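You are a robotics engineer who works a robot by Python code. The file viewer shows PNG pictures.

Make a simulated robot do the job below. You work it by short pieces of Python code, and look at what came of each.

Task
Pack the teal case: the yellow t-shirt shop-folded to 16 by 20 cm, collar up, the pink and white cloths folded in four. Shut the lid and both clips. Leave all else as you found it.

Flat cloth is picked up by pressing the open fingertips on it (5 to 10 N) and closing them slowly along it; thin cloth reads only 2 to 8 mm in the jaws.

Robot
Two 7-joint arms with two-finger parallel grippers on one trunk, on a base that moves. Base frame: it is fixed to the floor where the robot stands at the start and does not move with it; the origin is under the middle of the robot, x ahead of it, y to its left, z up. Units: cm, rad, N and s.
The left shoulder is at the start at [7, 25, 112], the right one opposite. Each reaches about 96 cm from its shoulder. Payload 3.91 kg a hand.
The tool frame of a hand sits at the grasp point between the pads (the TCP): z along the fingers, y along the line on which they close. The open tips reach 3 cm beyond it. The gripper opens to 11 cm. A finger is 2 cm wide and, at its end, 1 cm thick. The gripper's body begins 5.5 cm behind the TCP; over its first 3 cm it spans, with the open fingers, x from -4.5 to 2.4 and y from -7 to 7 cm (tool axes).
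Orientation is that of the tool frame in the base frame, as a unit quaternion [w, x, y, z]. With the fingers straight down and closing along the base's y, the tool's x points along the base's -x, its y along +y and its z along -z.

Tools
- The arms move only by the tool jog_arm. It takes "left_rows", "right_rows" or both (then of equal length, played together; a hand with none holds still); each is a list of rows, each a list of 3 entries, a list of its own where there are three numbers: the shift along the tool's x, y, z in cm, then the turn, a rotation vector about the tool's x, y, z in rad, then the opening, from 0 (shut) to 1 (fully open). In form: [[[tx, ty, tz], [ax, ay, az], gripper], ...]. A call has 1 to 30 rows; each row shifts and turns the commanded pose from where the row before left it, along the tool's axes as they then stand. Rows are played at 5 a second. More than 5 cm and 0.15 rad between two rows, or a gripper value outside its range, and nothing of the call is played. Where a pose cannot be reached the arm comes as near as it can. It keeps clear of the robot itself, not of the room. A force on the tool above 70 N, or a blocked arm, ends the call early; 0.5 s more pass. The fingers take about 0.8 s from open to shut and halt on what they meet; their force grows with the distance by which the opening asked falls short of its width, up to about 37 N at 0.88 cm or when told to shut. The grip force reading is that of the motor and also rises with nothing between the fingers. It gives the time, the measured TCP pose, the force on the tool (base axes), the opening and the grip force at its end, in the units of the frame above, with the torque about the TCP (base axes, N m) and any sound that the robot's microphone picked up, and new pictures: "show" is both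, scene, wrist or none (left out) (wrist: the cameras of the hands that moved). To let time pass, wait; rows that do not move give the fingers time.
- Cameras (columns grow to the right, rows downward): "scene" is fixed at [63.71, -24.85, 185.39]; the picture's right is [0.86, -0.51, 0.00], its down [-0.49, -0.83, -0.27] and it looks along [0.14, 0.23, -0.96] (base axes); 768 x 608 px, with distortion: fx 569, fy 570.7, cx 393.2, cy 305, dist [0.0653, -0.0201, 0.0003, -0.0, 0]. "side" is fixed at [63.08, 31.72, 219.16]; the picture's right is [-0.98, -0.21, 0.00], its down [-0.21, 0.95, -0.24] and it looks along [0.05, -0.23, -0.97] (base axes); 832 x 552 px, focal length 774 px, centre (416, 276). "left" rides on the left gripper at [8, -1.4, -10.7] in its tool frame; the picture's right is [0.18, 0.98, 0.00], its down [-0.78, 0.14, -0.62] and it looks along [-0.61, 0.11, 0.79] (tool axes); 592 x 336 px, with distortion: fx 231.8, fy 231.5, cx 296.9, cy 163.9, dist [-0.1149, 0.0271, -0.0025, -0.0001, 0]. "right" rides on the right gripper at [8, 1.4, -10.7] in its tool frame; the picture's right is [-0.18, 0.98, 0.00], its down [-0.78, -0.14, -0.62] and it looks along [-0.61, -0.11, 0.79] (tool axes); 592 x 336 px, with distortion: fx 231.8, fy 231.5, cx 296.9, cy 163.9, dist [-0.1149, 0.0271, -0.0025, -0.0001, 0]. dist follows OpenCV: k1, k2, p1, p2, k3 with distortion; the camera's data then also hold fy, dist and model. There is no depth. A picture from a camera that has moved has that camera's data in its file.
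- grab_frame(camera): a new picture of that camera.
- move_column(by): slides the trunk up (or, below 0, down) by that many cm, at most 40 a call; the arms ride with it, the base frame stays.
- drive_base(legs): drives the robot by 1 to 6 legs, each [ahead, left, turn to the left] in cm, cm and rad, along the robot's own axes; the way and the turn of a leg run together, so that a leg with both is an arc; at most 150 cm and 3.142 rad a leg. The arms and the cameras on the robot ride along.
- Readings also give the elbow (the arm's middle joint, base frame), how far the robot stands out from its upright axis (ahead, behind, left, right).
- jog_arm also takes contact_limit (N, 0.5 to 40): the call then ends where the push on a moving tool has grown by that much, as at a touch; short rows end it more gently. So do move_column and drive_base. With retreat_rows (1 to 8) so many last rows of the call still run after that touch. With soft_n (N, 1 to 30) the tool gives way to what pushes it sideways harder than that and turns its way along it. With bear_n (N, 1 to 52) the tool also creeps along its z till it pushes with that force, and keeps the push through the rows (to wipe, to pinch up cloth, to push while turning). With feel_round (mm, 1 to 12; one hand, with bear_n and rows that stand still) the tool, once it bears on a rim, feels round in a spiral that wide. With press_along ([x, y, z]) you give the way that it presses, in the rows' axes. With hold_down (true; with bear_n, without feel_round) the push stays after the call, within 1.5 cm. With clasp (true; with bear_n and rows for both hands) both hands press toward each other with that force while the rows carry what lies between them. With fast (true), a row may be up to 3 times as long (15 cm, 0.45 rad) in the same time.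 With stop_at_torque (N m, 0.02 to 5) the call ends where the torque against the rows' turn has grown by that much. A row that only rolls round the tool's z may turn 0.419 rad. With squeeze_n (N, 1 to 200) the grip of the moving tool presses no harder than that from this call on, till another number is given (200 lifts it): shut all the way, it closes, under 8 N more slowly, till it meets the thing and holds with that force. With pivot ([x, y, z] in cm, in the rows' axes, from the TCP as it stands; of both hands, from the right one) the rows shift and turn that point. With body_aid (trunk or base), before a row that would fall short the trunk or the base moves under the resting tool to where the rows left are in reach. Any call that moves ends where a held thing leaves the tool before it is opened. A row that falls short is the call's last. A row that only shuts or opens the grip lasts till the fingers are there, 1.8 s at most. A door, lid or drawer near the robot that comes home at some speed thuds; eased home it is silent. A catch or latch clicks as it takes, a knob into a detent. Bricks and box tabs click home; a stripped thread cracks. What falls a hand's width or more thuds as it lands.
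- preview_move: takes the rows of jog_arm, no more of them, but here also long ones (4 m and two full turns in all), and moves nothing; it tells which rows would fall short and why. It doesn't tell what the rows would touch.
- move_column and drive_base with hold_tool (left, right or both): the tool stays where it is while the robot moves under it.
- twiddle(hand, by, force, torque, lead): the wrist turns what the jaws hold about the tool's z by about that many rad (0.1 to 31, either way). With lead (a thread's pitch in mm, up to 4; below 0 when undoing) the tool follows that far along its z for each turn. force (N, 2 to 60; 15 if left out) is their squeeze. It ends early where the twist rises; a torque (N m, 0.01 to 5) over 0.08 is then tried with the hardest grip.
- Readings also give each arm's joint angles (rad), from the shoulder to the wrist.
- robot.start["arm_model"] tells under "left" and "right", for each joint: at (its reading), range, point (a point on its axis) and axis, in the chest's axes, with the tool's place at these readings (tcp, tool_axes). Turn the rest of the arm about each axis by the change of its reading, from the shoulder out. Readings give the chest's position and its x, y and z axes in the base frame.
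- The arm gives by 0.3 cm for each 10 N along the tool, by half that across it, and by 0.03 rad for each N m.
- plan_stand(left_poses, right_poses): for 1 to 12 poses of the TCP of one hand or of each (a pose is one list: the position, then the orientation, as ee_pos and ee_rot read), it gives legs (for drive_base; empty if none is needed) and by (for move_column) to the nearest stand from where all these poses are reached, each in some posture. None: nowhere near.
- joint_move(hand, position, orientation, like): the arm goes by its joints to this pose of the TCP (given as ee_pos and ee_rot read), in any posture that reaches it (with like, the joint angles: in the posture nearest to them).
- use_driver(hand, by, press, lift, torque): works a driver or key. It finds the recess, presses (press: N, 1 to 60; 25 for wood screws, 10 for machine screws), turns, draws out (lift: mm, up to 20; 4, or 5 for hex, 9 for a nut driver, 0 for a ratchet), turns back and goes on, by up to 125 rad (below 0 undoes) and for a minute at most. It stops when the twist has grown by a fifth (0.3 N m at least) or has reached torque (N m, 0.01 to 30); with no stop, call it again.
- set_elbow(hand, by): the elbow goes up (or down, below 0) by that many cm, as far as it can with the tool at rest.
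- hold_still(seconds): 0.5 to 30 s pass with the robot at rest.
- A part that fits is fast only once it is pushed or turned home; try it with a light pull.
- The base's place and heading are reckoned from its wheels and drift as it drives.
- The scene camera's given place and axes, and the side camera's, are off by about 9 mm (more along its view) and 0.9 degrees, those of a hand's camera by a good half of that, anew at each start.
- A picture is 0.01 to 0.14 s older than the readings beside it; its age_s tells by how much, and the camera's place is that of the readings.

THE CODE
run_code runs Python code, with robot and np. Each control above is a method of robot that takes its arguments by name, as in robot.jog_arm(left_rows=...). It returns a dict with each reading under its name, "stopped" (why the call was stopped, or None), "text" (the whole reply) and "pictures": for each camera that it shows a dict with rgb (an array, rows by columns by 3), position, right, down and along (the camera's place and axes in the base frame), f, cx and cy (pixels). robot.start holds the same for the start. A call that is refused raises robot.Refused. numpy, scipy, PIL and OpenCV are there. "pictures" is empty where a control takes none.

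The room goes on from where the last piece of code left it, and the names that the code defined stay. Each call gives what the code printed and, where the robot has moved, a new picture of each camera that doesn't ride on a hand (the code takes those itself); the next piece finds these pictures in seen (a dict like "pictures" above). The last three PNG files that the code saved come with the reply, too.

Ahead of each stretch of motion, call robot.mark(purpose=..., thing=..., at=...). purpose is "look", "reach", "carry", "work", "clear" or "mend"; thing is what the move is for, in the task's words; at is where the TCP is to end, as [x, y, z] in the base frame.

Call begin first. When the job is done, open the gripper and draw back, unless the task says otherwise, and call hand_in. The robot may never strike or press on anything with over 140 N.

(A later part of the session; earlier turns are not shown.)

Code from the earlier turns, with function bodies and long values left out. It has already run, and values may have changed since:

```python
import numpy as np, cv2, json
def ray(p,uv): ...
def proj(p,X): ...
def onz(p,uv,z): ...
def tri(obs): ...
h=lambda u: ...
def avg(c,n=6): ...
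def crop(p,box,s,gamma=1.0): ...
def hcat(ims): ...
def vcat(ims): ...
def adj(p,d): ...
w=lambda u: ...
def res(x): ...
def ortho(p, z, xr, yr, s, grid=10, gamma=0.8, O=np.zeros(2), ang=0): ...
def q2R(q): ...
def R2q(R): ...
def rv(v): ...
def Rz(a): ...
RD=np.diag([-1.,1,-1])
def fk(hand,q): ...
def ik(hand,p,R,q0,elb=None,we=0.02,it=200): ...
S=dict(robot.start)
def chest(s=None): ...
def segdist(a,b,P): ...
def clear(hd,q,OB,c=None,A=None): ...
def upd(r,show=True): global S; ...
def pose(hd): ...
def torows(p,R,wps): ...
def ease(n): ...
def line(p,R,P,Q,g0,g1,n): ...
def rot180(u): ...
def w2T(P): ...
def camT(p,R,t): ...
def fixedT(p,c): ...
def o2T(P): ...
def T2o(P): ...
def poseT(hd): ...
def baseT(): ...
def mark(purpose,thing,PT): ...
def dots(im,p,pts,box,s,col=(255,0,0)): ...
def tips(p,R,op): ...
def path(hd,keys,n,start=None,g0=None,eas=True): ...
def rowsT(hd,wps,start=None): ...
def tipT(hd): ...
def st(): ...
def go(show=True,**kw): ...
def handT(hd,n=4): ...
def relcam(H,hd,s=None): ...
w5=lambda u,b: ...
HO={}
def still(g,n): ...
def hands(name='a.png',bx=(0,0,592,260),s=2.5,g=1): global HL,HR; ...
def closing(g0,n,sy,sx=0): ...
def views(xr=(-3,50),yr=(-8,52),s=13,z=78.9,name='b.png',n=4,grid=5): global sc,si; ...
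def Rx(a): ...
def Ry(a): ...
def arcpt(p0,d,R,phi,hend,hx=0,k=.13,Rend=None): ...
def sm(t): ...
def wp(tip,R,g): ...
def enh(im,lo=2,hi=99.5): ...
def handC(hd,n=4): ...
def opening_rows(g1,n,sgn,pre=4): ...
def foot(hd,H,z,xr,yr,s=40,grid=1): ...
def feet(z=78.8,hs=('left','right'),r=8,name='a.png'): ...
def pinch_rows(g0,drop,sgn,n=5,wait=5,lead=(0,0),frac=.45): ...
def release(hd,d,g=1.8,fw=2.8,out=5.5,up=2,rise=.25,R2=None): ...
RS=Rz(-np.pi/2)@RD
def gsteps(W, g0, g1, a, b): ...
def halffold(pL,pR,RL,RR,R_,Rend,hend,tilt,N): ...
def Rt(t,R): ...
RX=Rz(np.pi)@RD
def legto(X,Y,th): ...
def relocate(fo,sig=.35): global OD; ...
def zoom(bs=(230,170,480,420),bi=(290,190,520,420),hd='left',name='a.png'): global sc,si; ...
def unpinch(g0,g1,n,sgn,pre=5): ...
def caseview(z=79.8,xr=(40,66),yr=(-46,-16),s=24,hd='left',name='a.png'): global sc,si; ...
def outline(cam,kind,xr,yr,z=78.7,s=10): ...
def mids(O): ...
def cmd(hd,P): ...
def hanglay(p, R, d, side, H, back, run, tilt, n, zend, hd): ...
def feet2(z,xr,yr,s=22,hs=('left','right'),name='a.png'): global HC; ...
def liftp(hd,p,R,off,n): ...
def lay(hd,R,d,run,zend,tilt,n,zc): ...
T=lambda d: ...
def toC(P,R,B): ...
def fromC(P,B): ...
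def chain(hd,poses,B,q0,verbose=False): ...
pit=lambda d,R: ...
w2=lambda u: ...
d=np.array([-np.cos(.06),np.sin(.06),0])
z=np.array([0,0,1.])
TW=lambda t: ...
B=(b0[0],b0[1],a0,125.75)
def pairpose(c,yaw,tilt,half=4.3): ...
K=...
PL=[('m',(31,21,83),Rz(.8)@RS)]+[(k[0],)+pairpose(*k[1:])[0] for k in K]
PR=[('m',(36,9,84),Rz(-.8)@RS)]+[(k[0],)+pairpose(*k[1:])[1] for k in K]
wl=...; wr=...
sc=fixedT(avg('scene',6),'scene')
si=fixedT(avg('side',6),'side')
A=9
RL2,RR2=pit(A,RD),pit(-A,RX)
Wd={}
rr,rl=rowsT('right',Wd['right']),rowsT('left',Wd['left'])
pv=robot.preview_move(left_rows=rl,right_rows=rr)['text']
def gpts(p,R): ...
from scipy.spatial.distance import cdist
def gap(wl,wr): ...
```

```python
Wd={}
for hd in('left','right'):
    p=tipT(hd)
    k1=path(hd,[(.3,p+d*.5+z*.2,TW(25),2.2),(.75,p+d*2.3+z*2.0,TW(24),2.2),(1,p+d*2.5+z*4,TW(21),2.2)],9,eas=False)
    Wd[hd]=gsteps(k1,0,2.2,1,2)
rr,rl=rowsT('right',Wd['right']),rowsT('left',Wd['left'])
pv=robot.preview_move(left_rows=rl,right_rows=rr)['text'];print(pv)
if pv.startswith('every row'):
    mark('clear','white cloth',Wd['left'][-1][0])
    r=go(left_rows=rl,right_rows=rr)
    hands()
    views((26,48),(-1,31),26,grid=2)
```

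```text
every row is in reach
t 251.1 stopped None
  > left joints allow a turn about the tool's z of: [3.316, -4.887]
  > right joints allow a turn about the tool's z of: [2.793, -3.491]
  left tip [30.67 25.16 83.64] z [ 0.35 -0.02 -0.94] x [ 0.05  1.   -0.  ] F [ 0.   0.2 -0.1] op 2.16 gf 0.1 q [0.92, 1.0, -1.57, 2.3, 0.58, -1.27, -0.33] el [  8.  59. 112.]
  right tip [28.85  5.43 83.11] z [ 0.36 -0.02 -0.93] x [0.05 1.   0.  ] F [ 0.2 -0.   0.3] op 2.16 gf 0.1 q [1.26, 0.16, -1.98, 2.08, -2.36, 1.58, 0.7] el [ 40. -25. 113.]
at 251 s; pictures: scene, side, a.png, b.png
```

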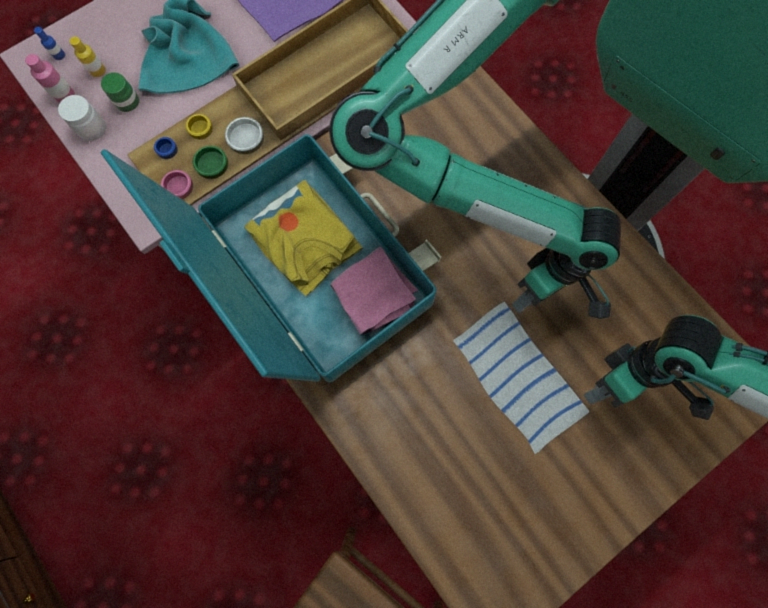

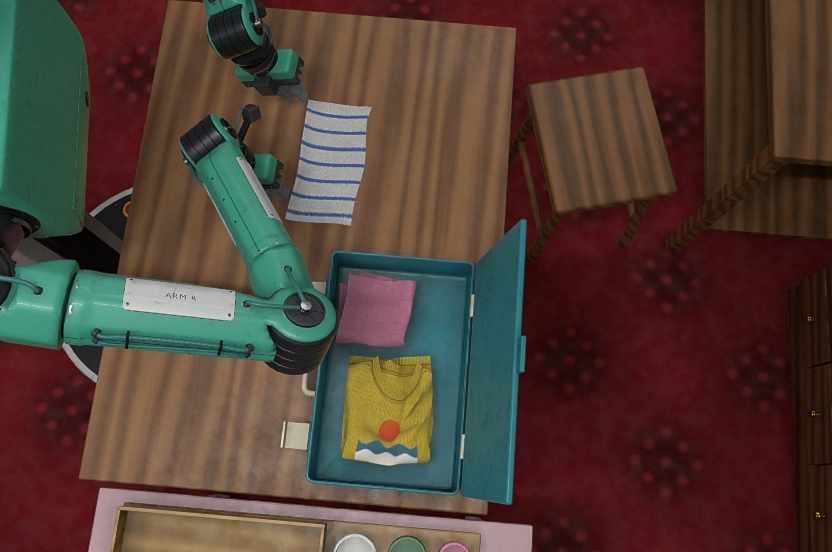

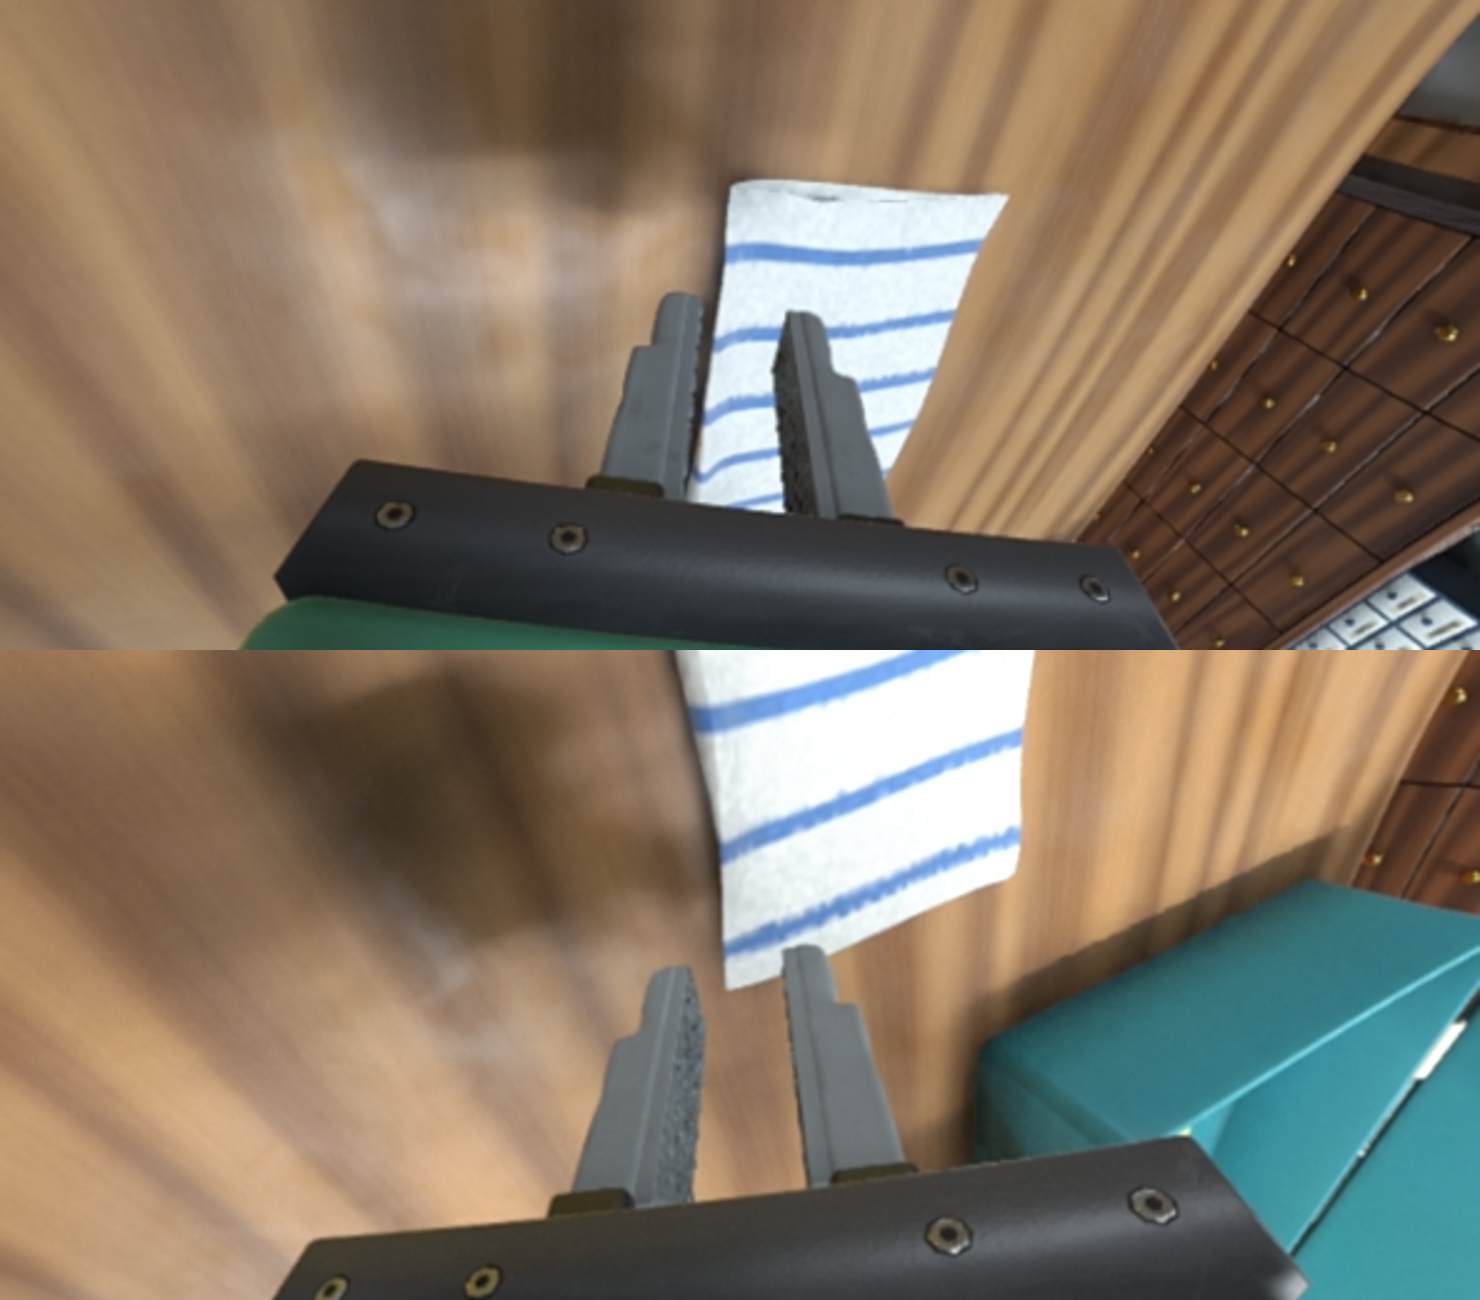

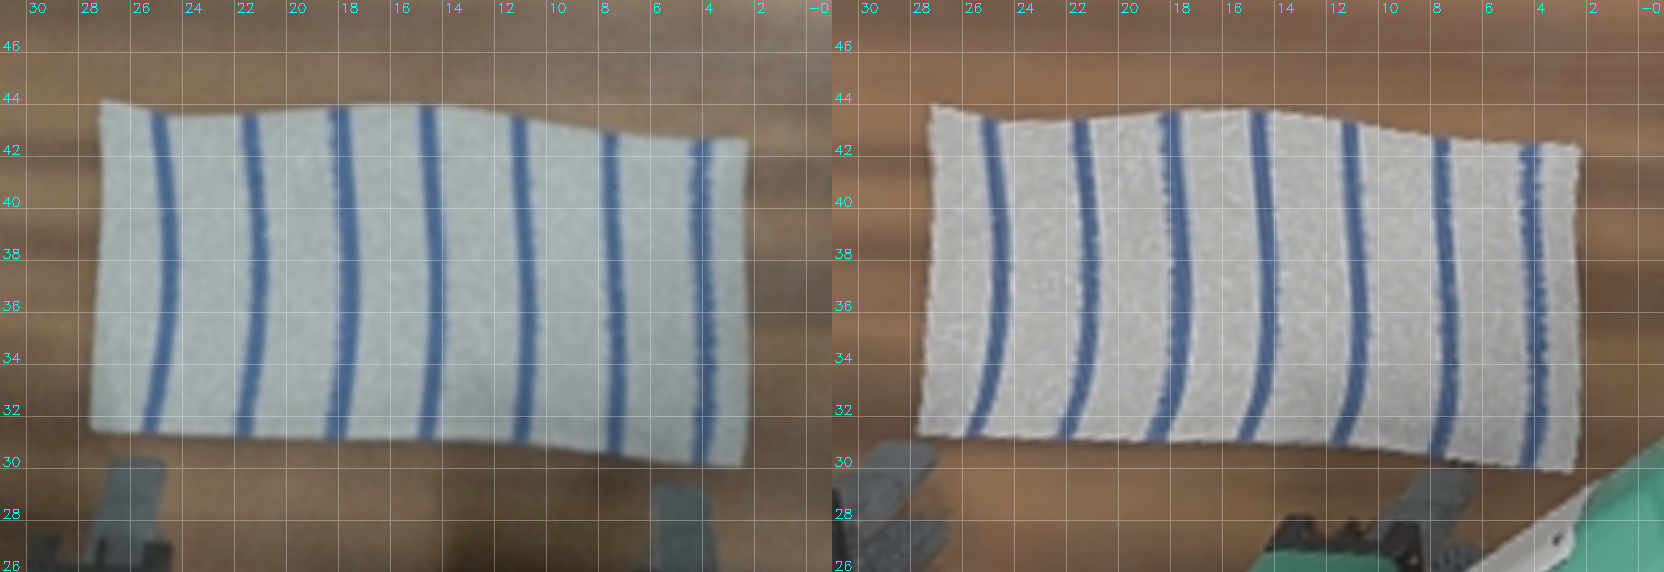

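```python
pl,pr=tipT('left'),tipT('right')
n=24
wl=gsteps(path('left',[(.35,(30,24.5,85.5),Rz(.6)@pit(14,RS),0),(.72,(31.3,18.8,84.3),Rz(-.2)@RL2,0),(1,cmd('left',(33.2,14.9,81.0)),RL2,0)],n),2.2,4.0,2,8)
wr=gsteps(path('right',[(.35,(35,5.5,85.5),Rz(-.6)@pit(8,RS),0),(.72,(41.7,10.5,84),Rz(.2)@RR2,0),(1,cmd('right',(41.5,14.7,80.6)),RR2,0)],n),2.2,4.0,2,8)
rr,rl=rowsT('right',wr),rowsT('left',wl)
pv=robot.preview_move(left_rows=rl,right_rows=rr)['text'];print(pv);G=gap(wl,wr);print(G)
okl=max(np.linalg.norm(x[1]) for x in rr+rl)<.15
if pv.startswith('every row') and okl and min(G)>1.8:
    mark('reach','white cloth',wl[-1][0])
    r=go(left_rows=rl,right_rows=rr)
    feet2(78.9,(28,47),(0,30),24)
    sc=fixedT(avg('scene',4),'scene');si=fixedT(avg('side',4),'side')
    hcat([crop(sc,(420,260,660,500),3.2),crop(si,(220,30,420,270),3.2)]).save('b.png')
```

```text
every row is in reach
[5.2, 4.7, 4.1, 3.8, 3.4, 3.5, 3.8, 4.7, 4.7, 5.4, 5.7, 5.8, 5.1, 4.8, 5.3, 5.7, 5.4, 4.5, 3.9, 3.5, 3.0, 2.7, 2.4, 2.1]
t 256.4 stopped None
  > left joints allow a turn about the tool's z of: [2.967, -2.443]
  > right joints allow a turn about the tool's z of: [1.92, -2.967]
  left tip [33.45 14.9  80.94] z [ 0.16  0.01 -0.99] x [-0.99  0.   -0.16] F [0.  0.  0.2] op 4.06 gf 0.1 q [0.7, 0.6, -1.26, 2.07, 0.69, -1.62, 1.15] el [ 14.  48. 100.]
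  right tip [41.23 14.65 80.55] z [-0.15 -0.   -0.99] x [ 0.99  0.   -0.15] F [ 0.5 -0.1  0.1] op 4.06 gf 0.1 q [1.09, 0.08, -1.53, 1.34, -1.89, 1.49, 1.41] el [ 37. -22. 107.]
at 256 s; pictures: scene, side, a.png, b.png
```

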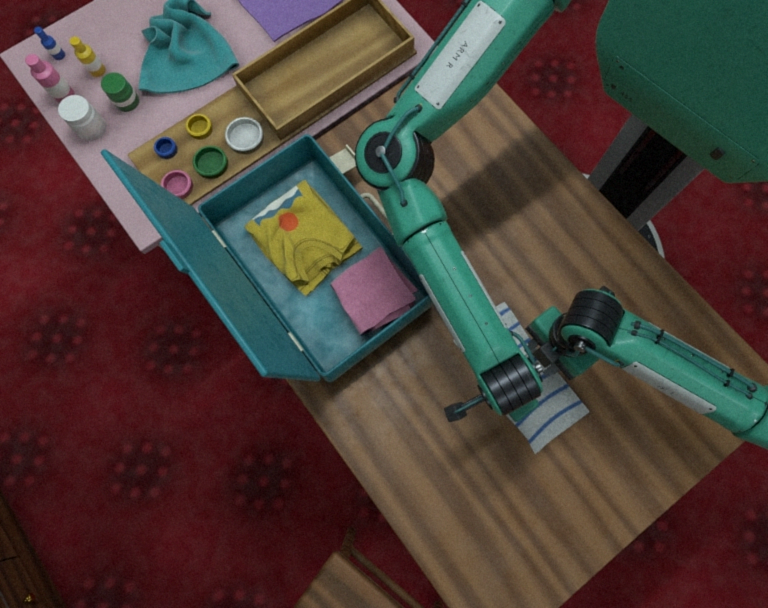

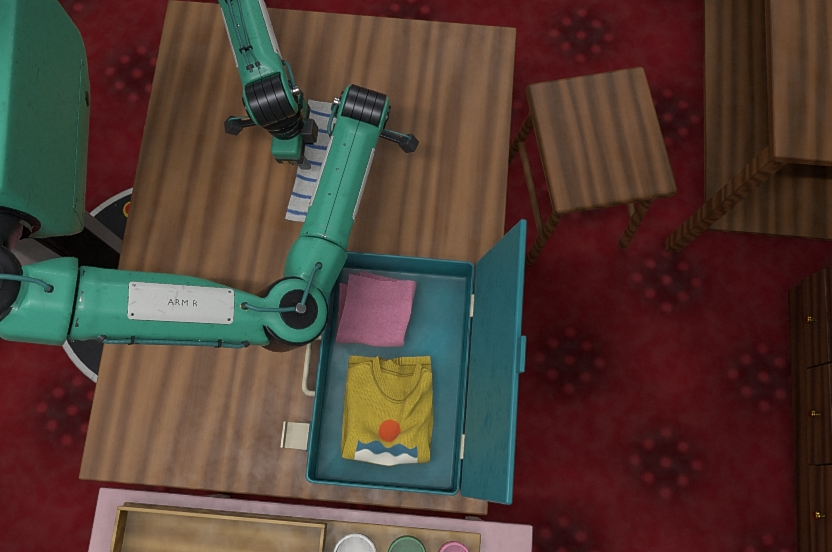

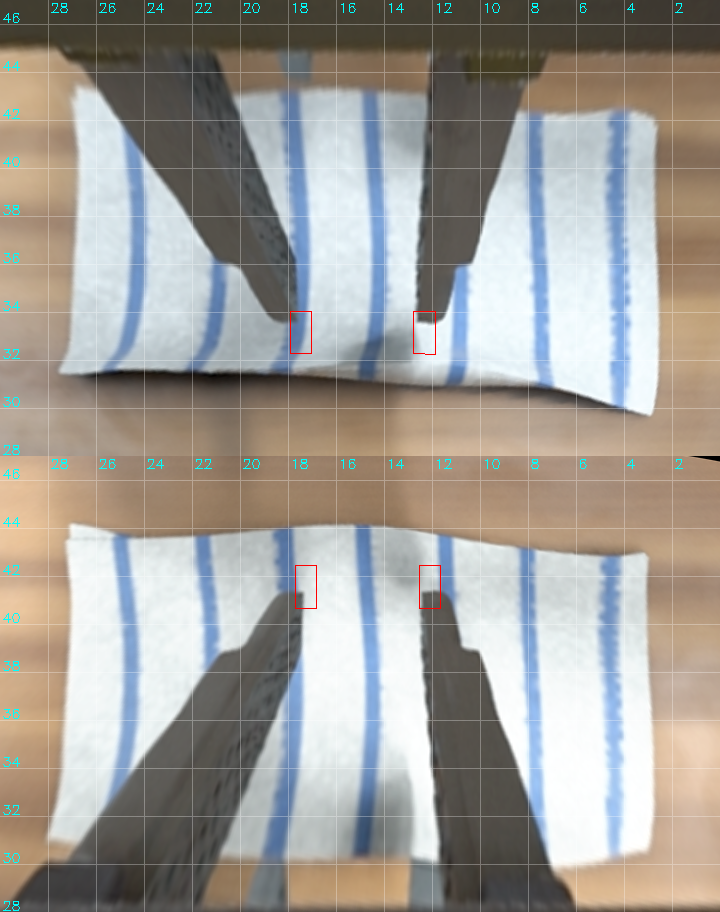

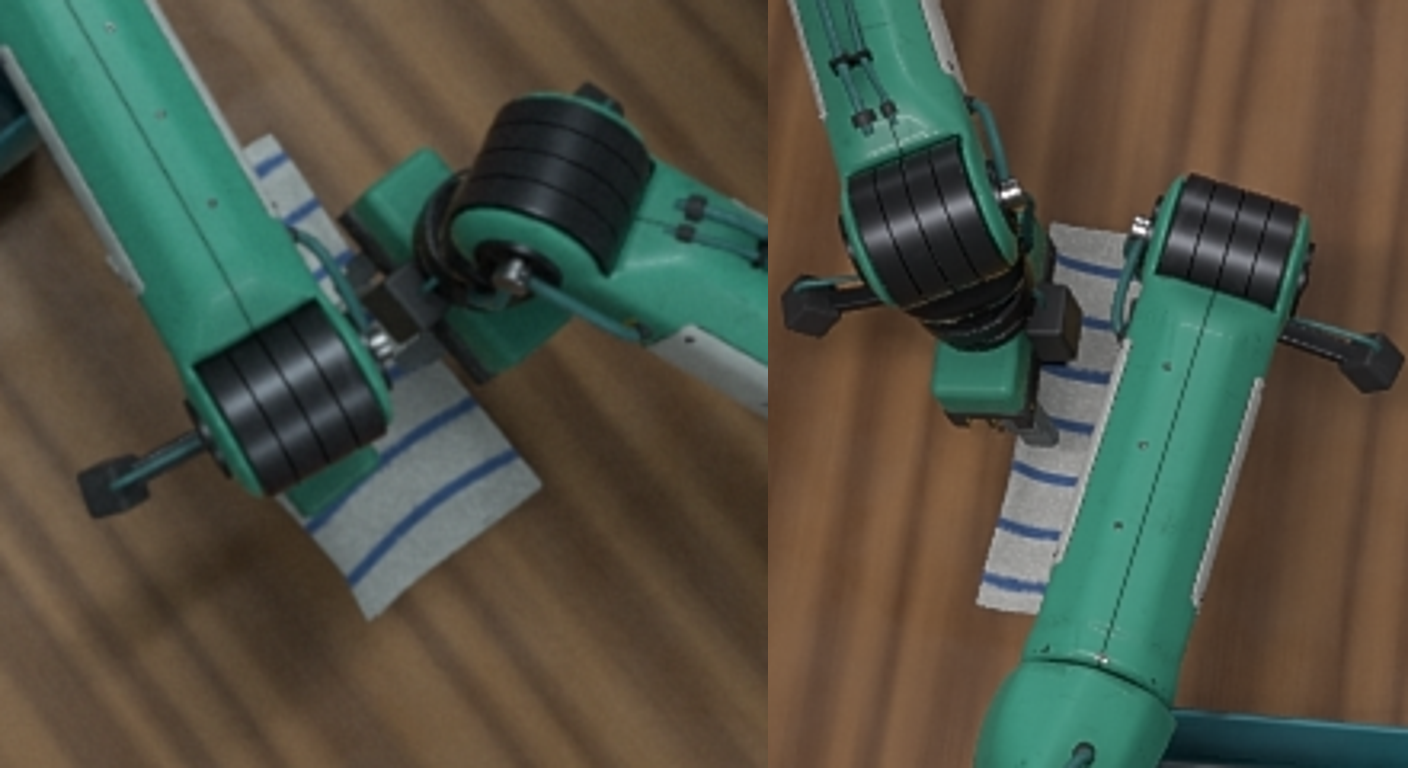

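```python
g=4.0;dn=np.array([np.sin(np.radians(A)),0,np.cos(np.radians(A))])
print(poseT('left')[1]@dn,poseT('right')[1]@dn)
rl=[[(dn*.9).round(3).tolist(),[0,0,0],g/11],[(dn*.5).round(3).tolist(),[0,0,0],g/11]]+still(g,6)+closing(g,9,0)
rr=[[(dn*.9+[0,-.35,0]).round(3).tolist(),[0,0,0],g/11],[(dn*.5).round(3).tolist(),[0,0,0],g/11]]+still(g,6)+closing(g,9,0)
mark('work','white cloth',(33.3,14.9,81.7))
r=go(left_rows=rl,right_rows=rr,bear_n=8,press_along=dn.round(4).tolist())
hands()
```

```text
[ 0.00103273  0.00701337 -0.99997487] [ 0.00147494 -0.00298545 -0.99999446]
t 266.8 stopped None
  > left joints allow a turn about the tool's z of: [2.967, -2.618]
  > right joints allow a turn about the tool's z of: [1.92, -2.967]
  left tip [33.45 14.84 78.45] z [ 0.16  0.   -0.99] x [-0.99  0.   -0.16] F [2.1 0.4 6.5] op 0.45 gf 4.3 q [0.66, 0.6, -1.28, 2.03, 0.65, -1.57, 1.14] el [13. 48. 99.]
  right tip [41.25 15.06 78.37] z [-0.15  0.   -0.99] x [ 0.99  0.   -0.15] F [0.1 0.8 9.7] op 0.2 gf 36.8 q [1.06, 0.06, -1.55, 1.3, -1.91, 1.45, 1.39] el [ 37. -21. 106.]
at 267 s; pictures: scene, side, a.png
```

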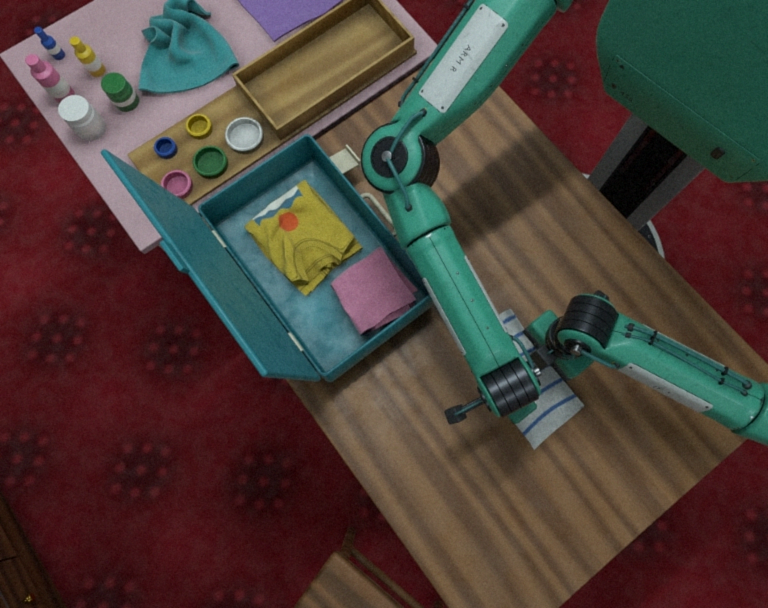

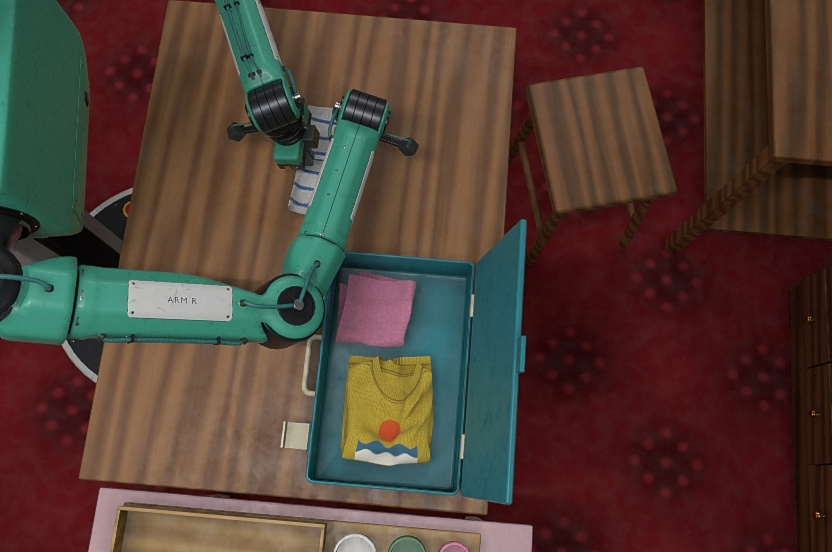

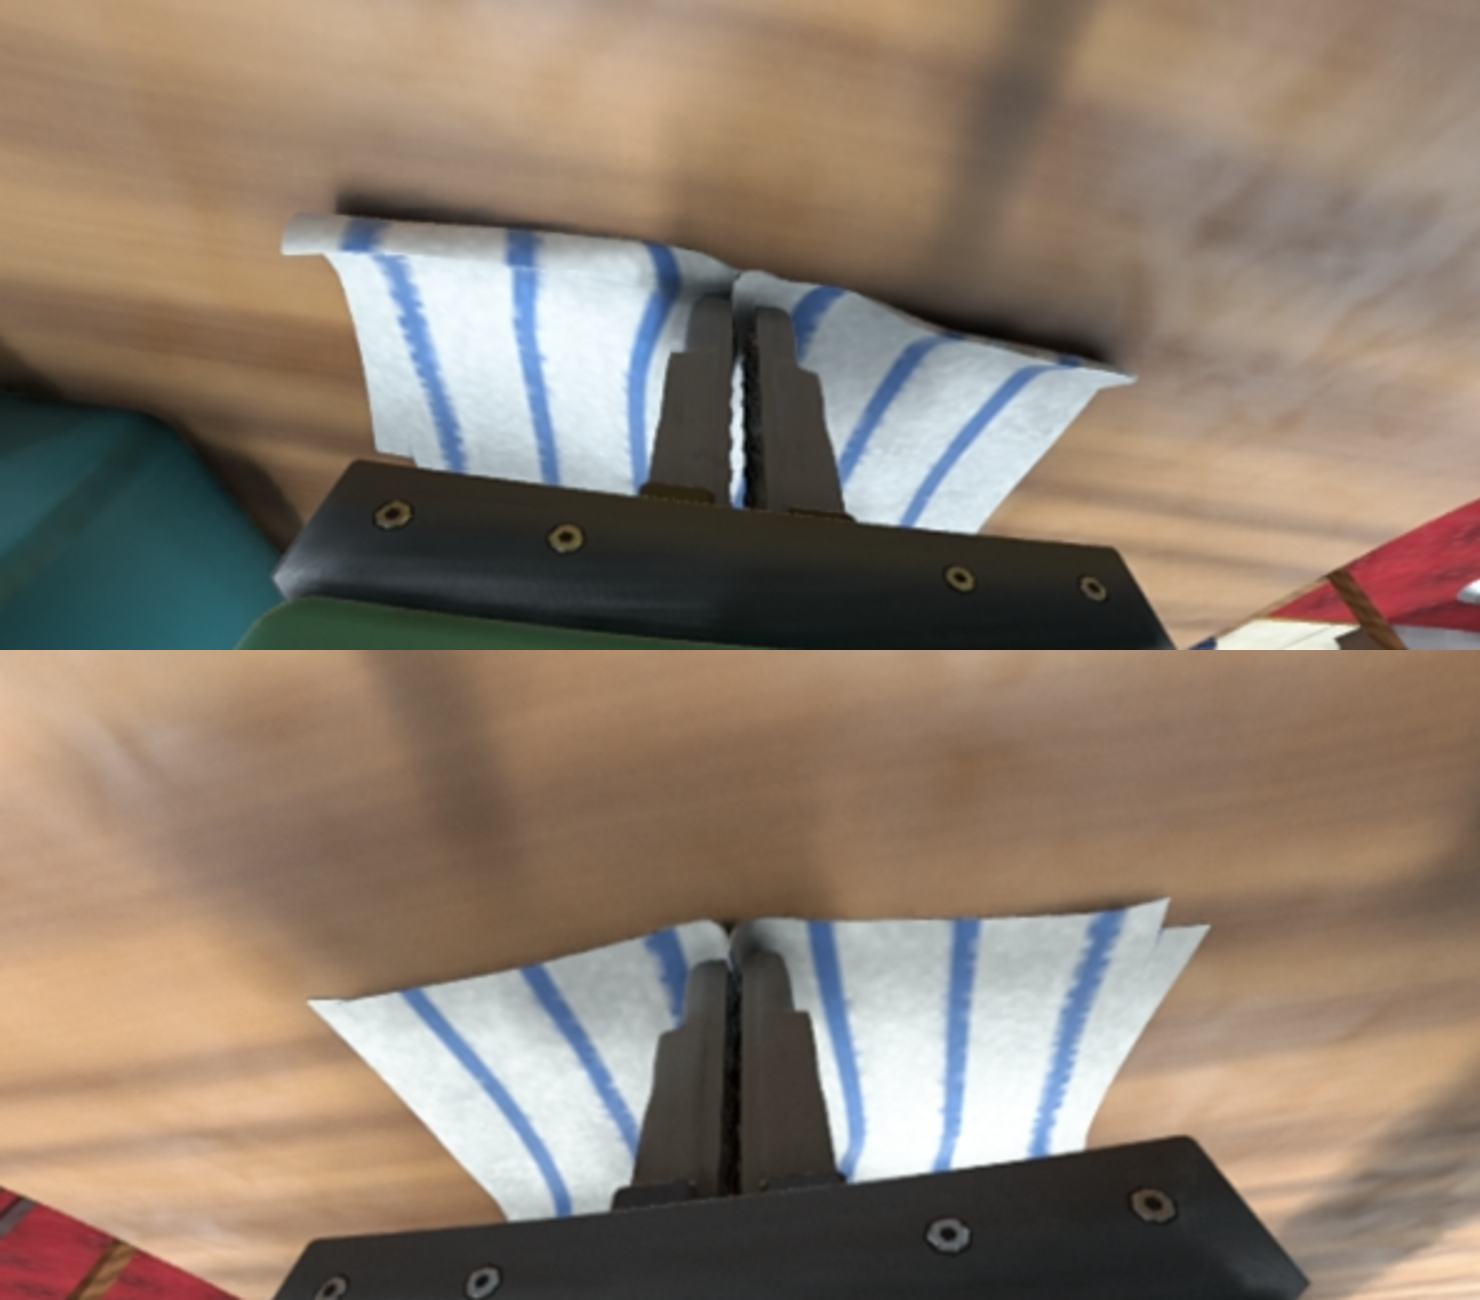

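```python
r=go(left_rows=still(0,4),right_rows=still(0,4))
HL,HR=handT('left',8),handT('right',8)
hcat([crop(HL,(250,85,350,160),8,1),crop(HR,(245,85,345,160),8,1)]).save('a.png')
feet2(78.7,(28,47),(0,30),30,name='b.png')
```

```text
t 267.7 stopped None
  > left joints allow a turn about the tool's z of: [2.967, -2.618]
  > right joints allow a turn about the tool's z of: [1.92, -2.967]
  left tip [33.45 14.84 78.45] z [ 0.16  0.   -0.99] x [-0.99 -0.   -0.16] F [2.3 0.4 7.3] op 0.45 gf 4.4 q [0.66, 0.6, -1.28, 2.03, 0.65, -1.57, 1.14] el [13. 48. 99.]
  right tip [41.25 15.05 78.37] z [-0.15  0.   -0.99] x [ 0.99  0.   -0.15] F [0.5 1.  9.3] op 0.2 gf 36.9 q [1.06, 0.06, -1.55, 1.3, -1.91, 1.45, 1.39] el [ 37. -21. 106.]
at 268 s; pictures: scene, side, a.png, b.png
```

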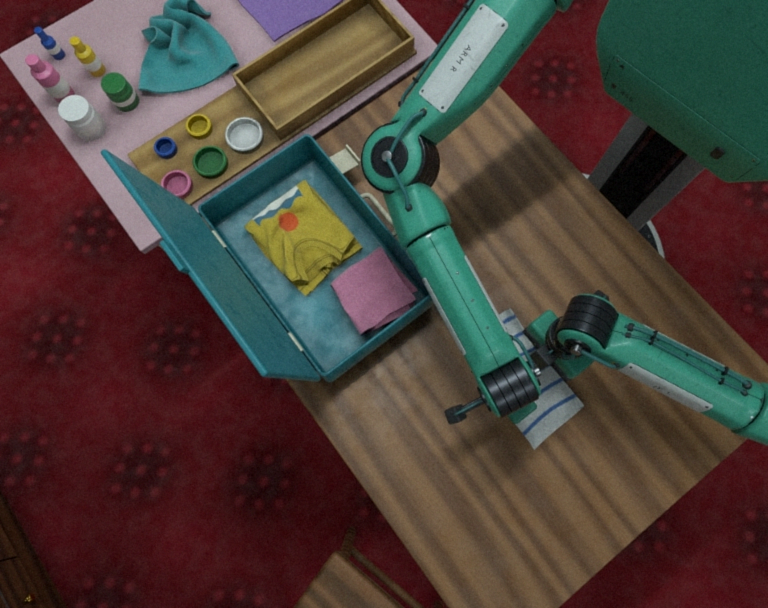

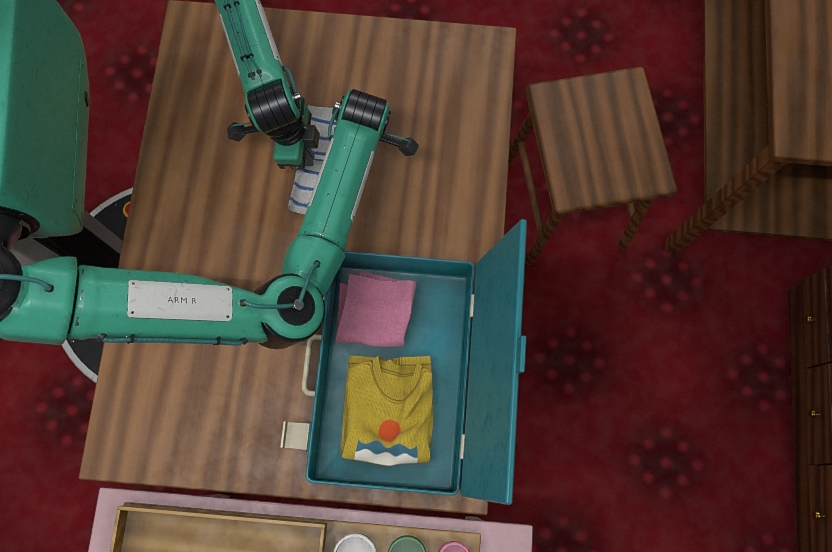

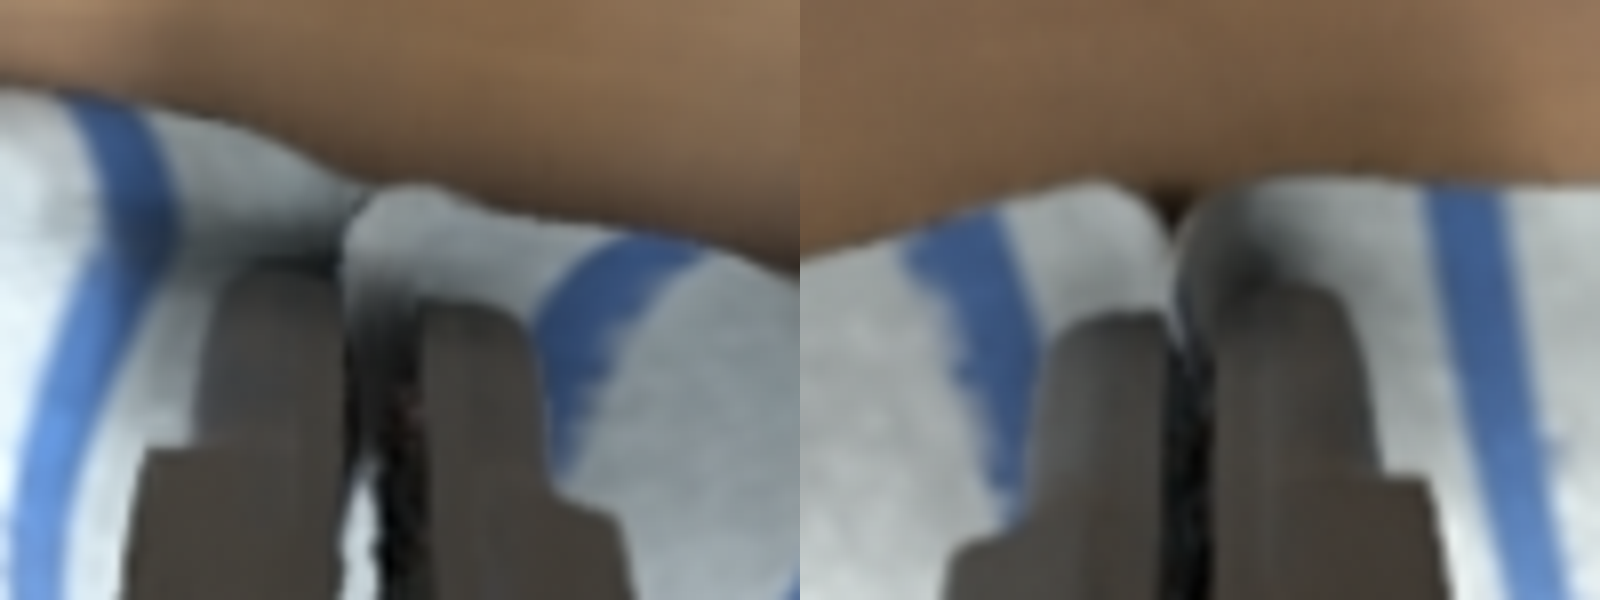

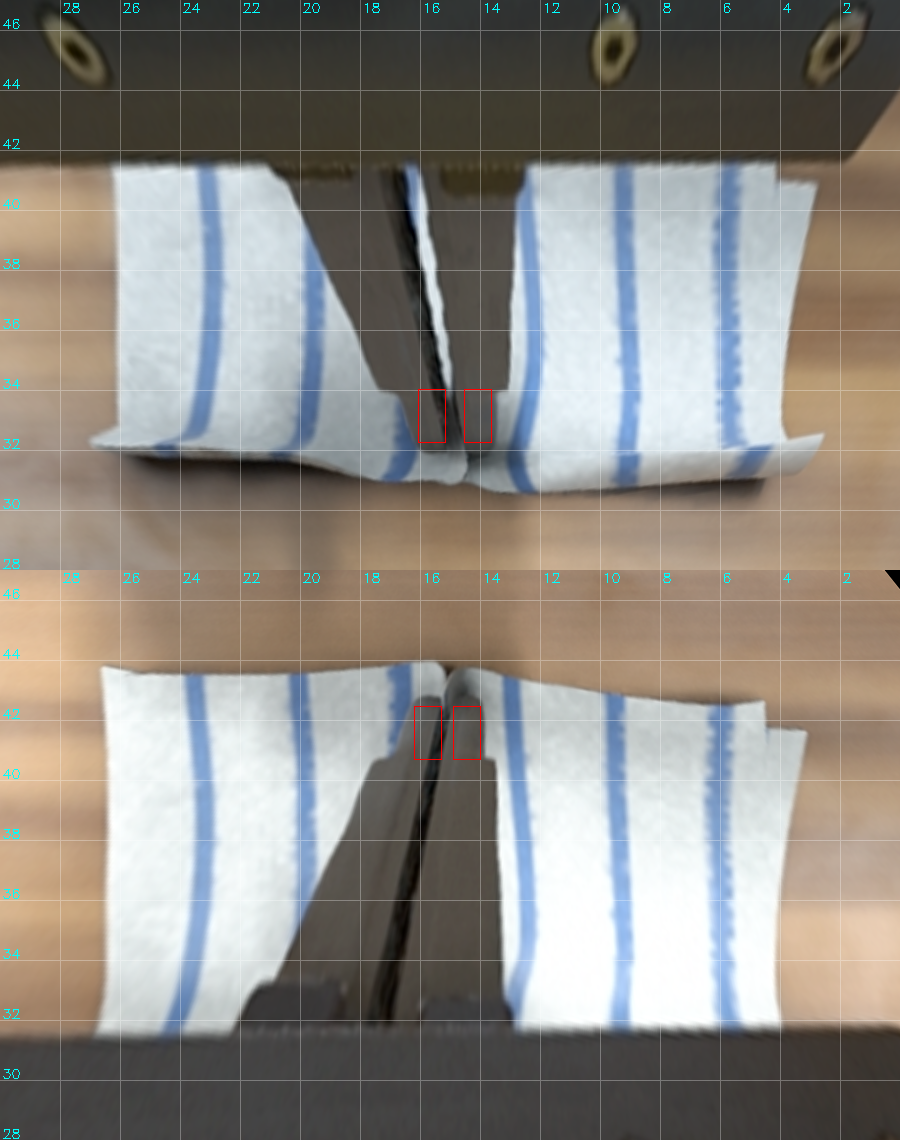

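```python
A=15;RL2,RR2=pit(A,RD),pit(-A,RX)
op=[[[0,0,0],[0,0,0],x/11] for x in (1.2,1.7,2.2,2.7,3.2,3.6,4.0,4.0,4.0)]
pl,pr=tipT('left'),tipT('right')
wl=gsteps(path('left',[(.45,pl+[0,0,1.9],pit(12,RD),0),(1,cmd('left',(34.1,14.9,80.9)),RL2,0)],8),4,4,0,1)
wr=gsteps(path('right',[(.45,pr+[0,0,1.9],pit(-12,RX),0),(1,cmd('right',(40.2,15.0,80.7)),RR2,0)],8),4,4,0,1)
rr,rl=op+rowsT('right',wr),op+rowsT('left',wl)
pv=robot.preview_move(left_rows=rl,right_rows=rr)['text'];print(pv);G=gap(wl,wr);print(G)
if pv.startswith('every row') and min(G)>1.4:
    mark('mend','white cloth',wr[-1][0])
    r=go(left_rows=rl,right_rows=rr)
    feet2(78.7,(28,47),(0,30),30,name='b.png')
    hands()
```

```text
every row is in reach
[2.3, 2.6, 2.9, 3.2, 3.1, 2.6, 2.1, 1.8]
t 297.0 stopped None
  > left joints allow a turn about the tool's z of: [5.061, -2.967]
  > right joints allow a turn about the tool's z of: [1.92, -4.363]
  left tip [34.45 14.99 80.56] z [ 0.25  0.   -0.97] x [-0.97  0.   -0.25] F [-0.3  0.2  0.1] op 4.06 gf 0.1 q [0.67, 0.62, -1.27, 2.09, 0.58, -1.57, 1.16] el [ 13.  48. 100.]
  right tip [39.85 14.95 80.36] z [-0.26 -0.   -0.97] x [ 0.97  0.   -0.26] F [0.  0.  0.1] op 4.0 gf 0.0 q [1.07, 0.06, -1.51, 1.29, -1.81, 1.52, 1.37] el [ 37. -21. 107.]
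at 297 s; pictures: scene, side, b.png, a.png
```

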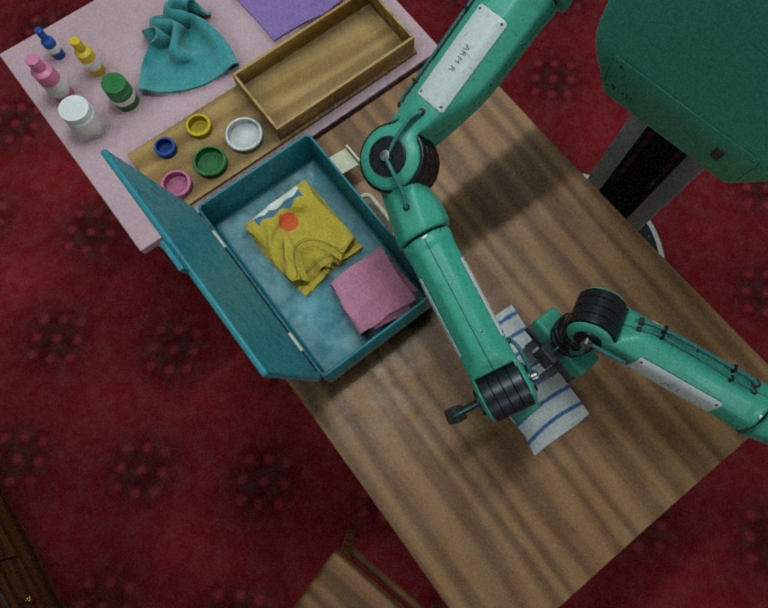

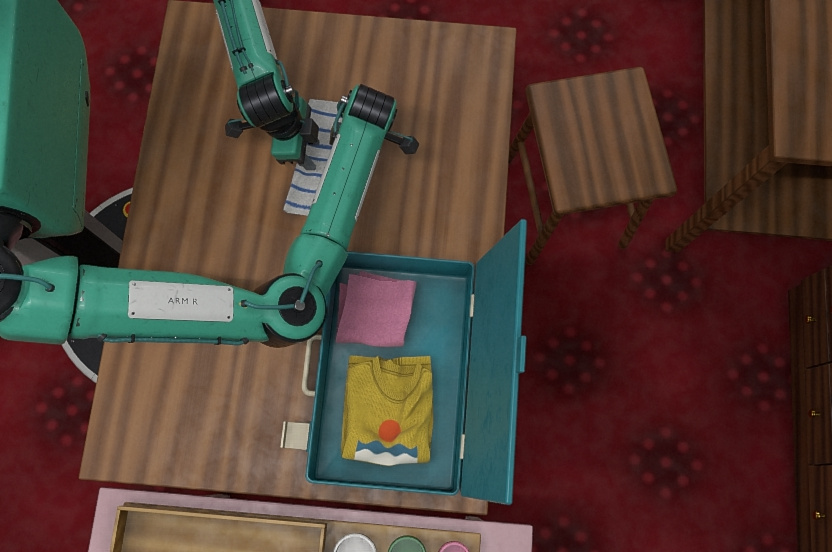

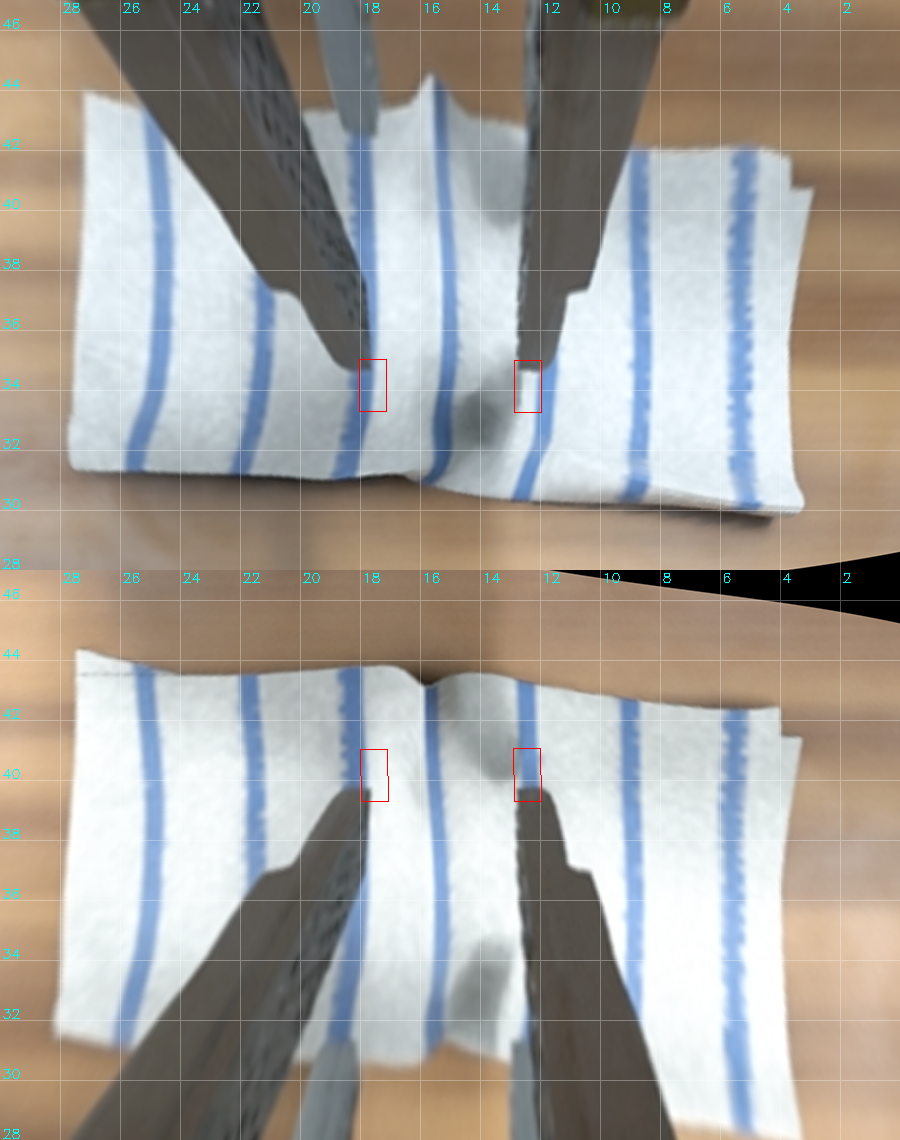

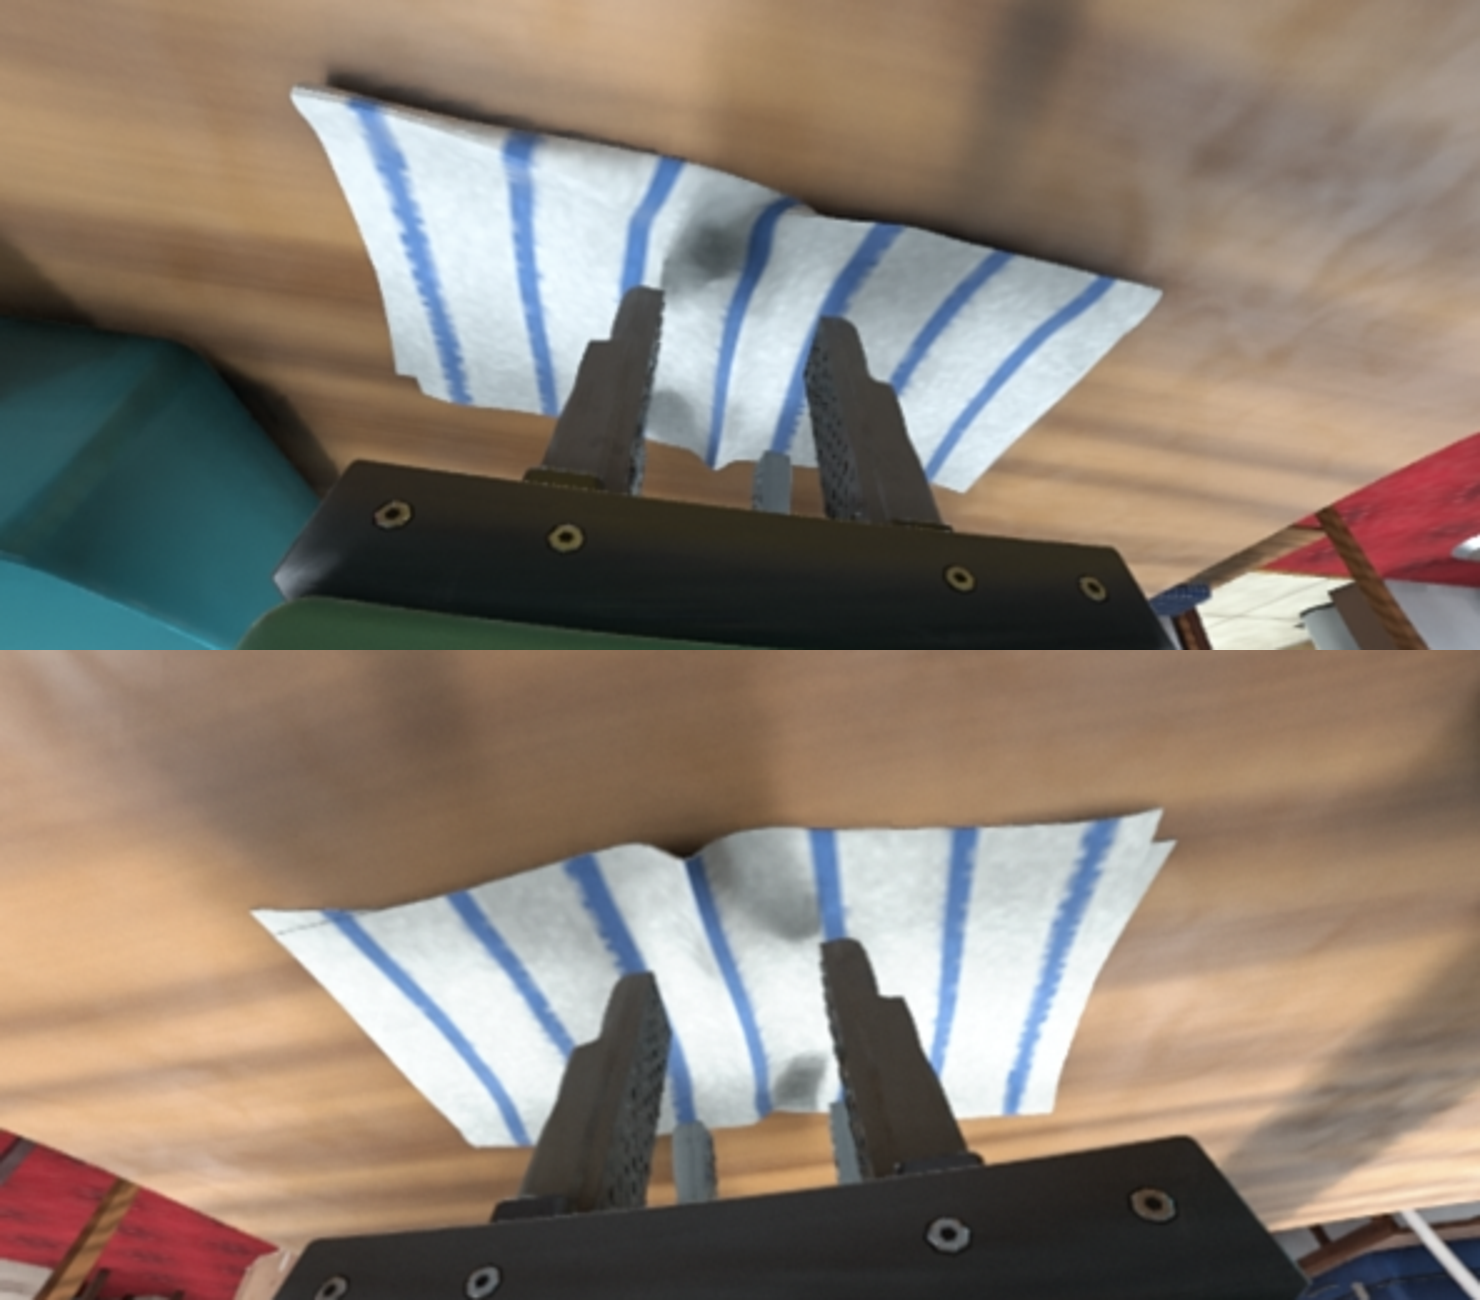

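```python
g=4.0;dn=np.array([np.sin(np.radians(A)),0,np.cos(np.radians(A))])
cl=[[[0,0,0],[0,0,0],x/11] for x in (3.5,3.0,2.5,2.0,1.5,1.0,0,0,0)]
rl=[[(dn*.6+[0,.65,0]).round(3).tolist(),[0,0,0],g/11],[(dn*.6).round(3).tolist(),[0,0,0],g/11]]+still(g,6)+cl
rr=[[(dn*.6+[0,-.6,0]).round(3).tolist(),[0,0,0],g/11],[(dn*.6).round(3).tolist(),[0,0,0],g/11]]+still(g,6)+cl
mark('work','white cloth',(33.7,15.6,81.6))
r=go(left_rows=rl,right_rows=rr,bear_n=9,press_along=dn.round(4).tolist())
feet2(78.7,(28,47),(0,30),30,name='b.png')
hands()
```

```text
t 305.5 stopped None
  > left joints allow a turn about the tool's z of: [5.061, -2.967]
  > right joints allow a turn about the tool's z of: [1.745, -4.363]
  left tip [34.45 15.64 78.52] z [ 0.26 -0.   -0.97] x [-0.97 -0.   -0.26] F [1.2 0.1 9.2] op 0.36 gf 9.4 q [0.64, 0.63, -1.27, 2.05, 0.55, -1.51, 1.14] el [12. 49. 99.]
  right tip [39.85 15.59 78.5 ] z [-0.26 -0.01 -0.96] x [ 0.96 -0.   -0.26] F [-1.3 -0.6  9.7] op 0.31 gf 6.7 q [1.05, 0.03, -1.52, 1.23, -1.82, 1.49, 1.34] el [ 36. -20. 106.]
at 306 s; pictures: scene, side, b.png, a.png
```

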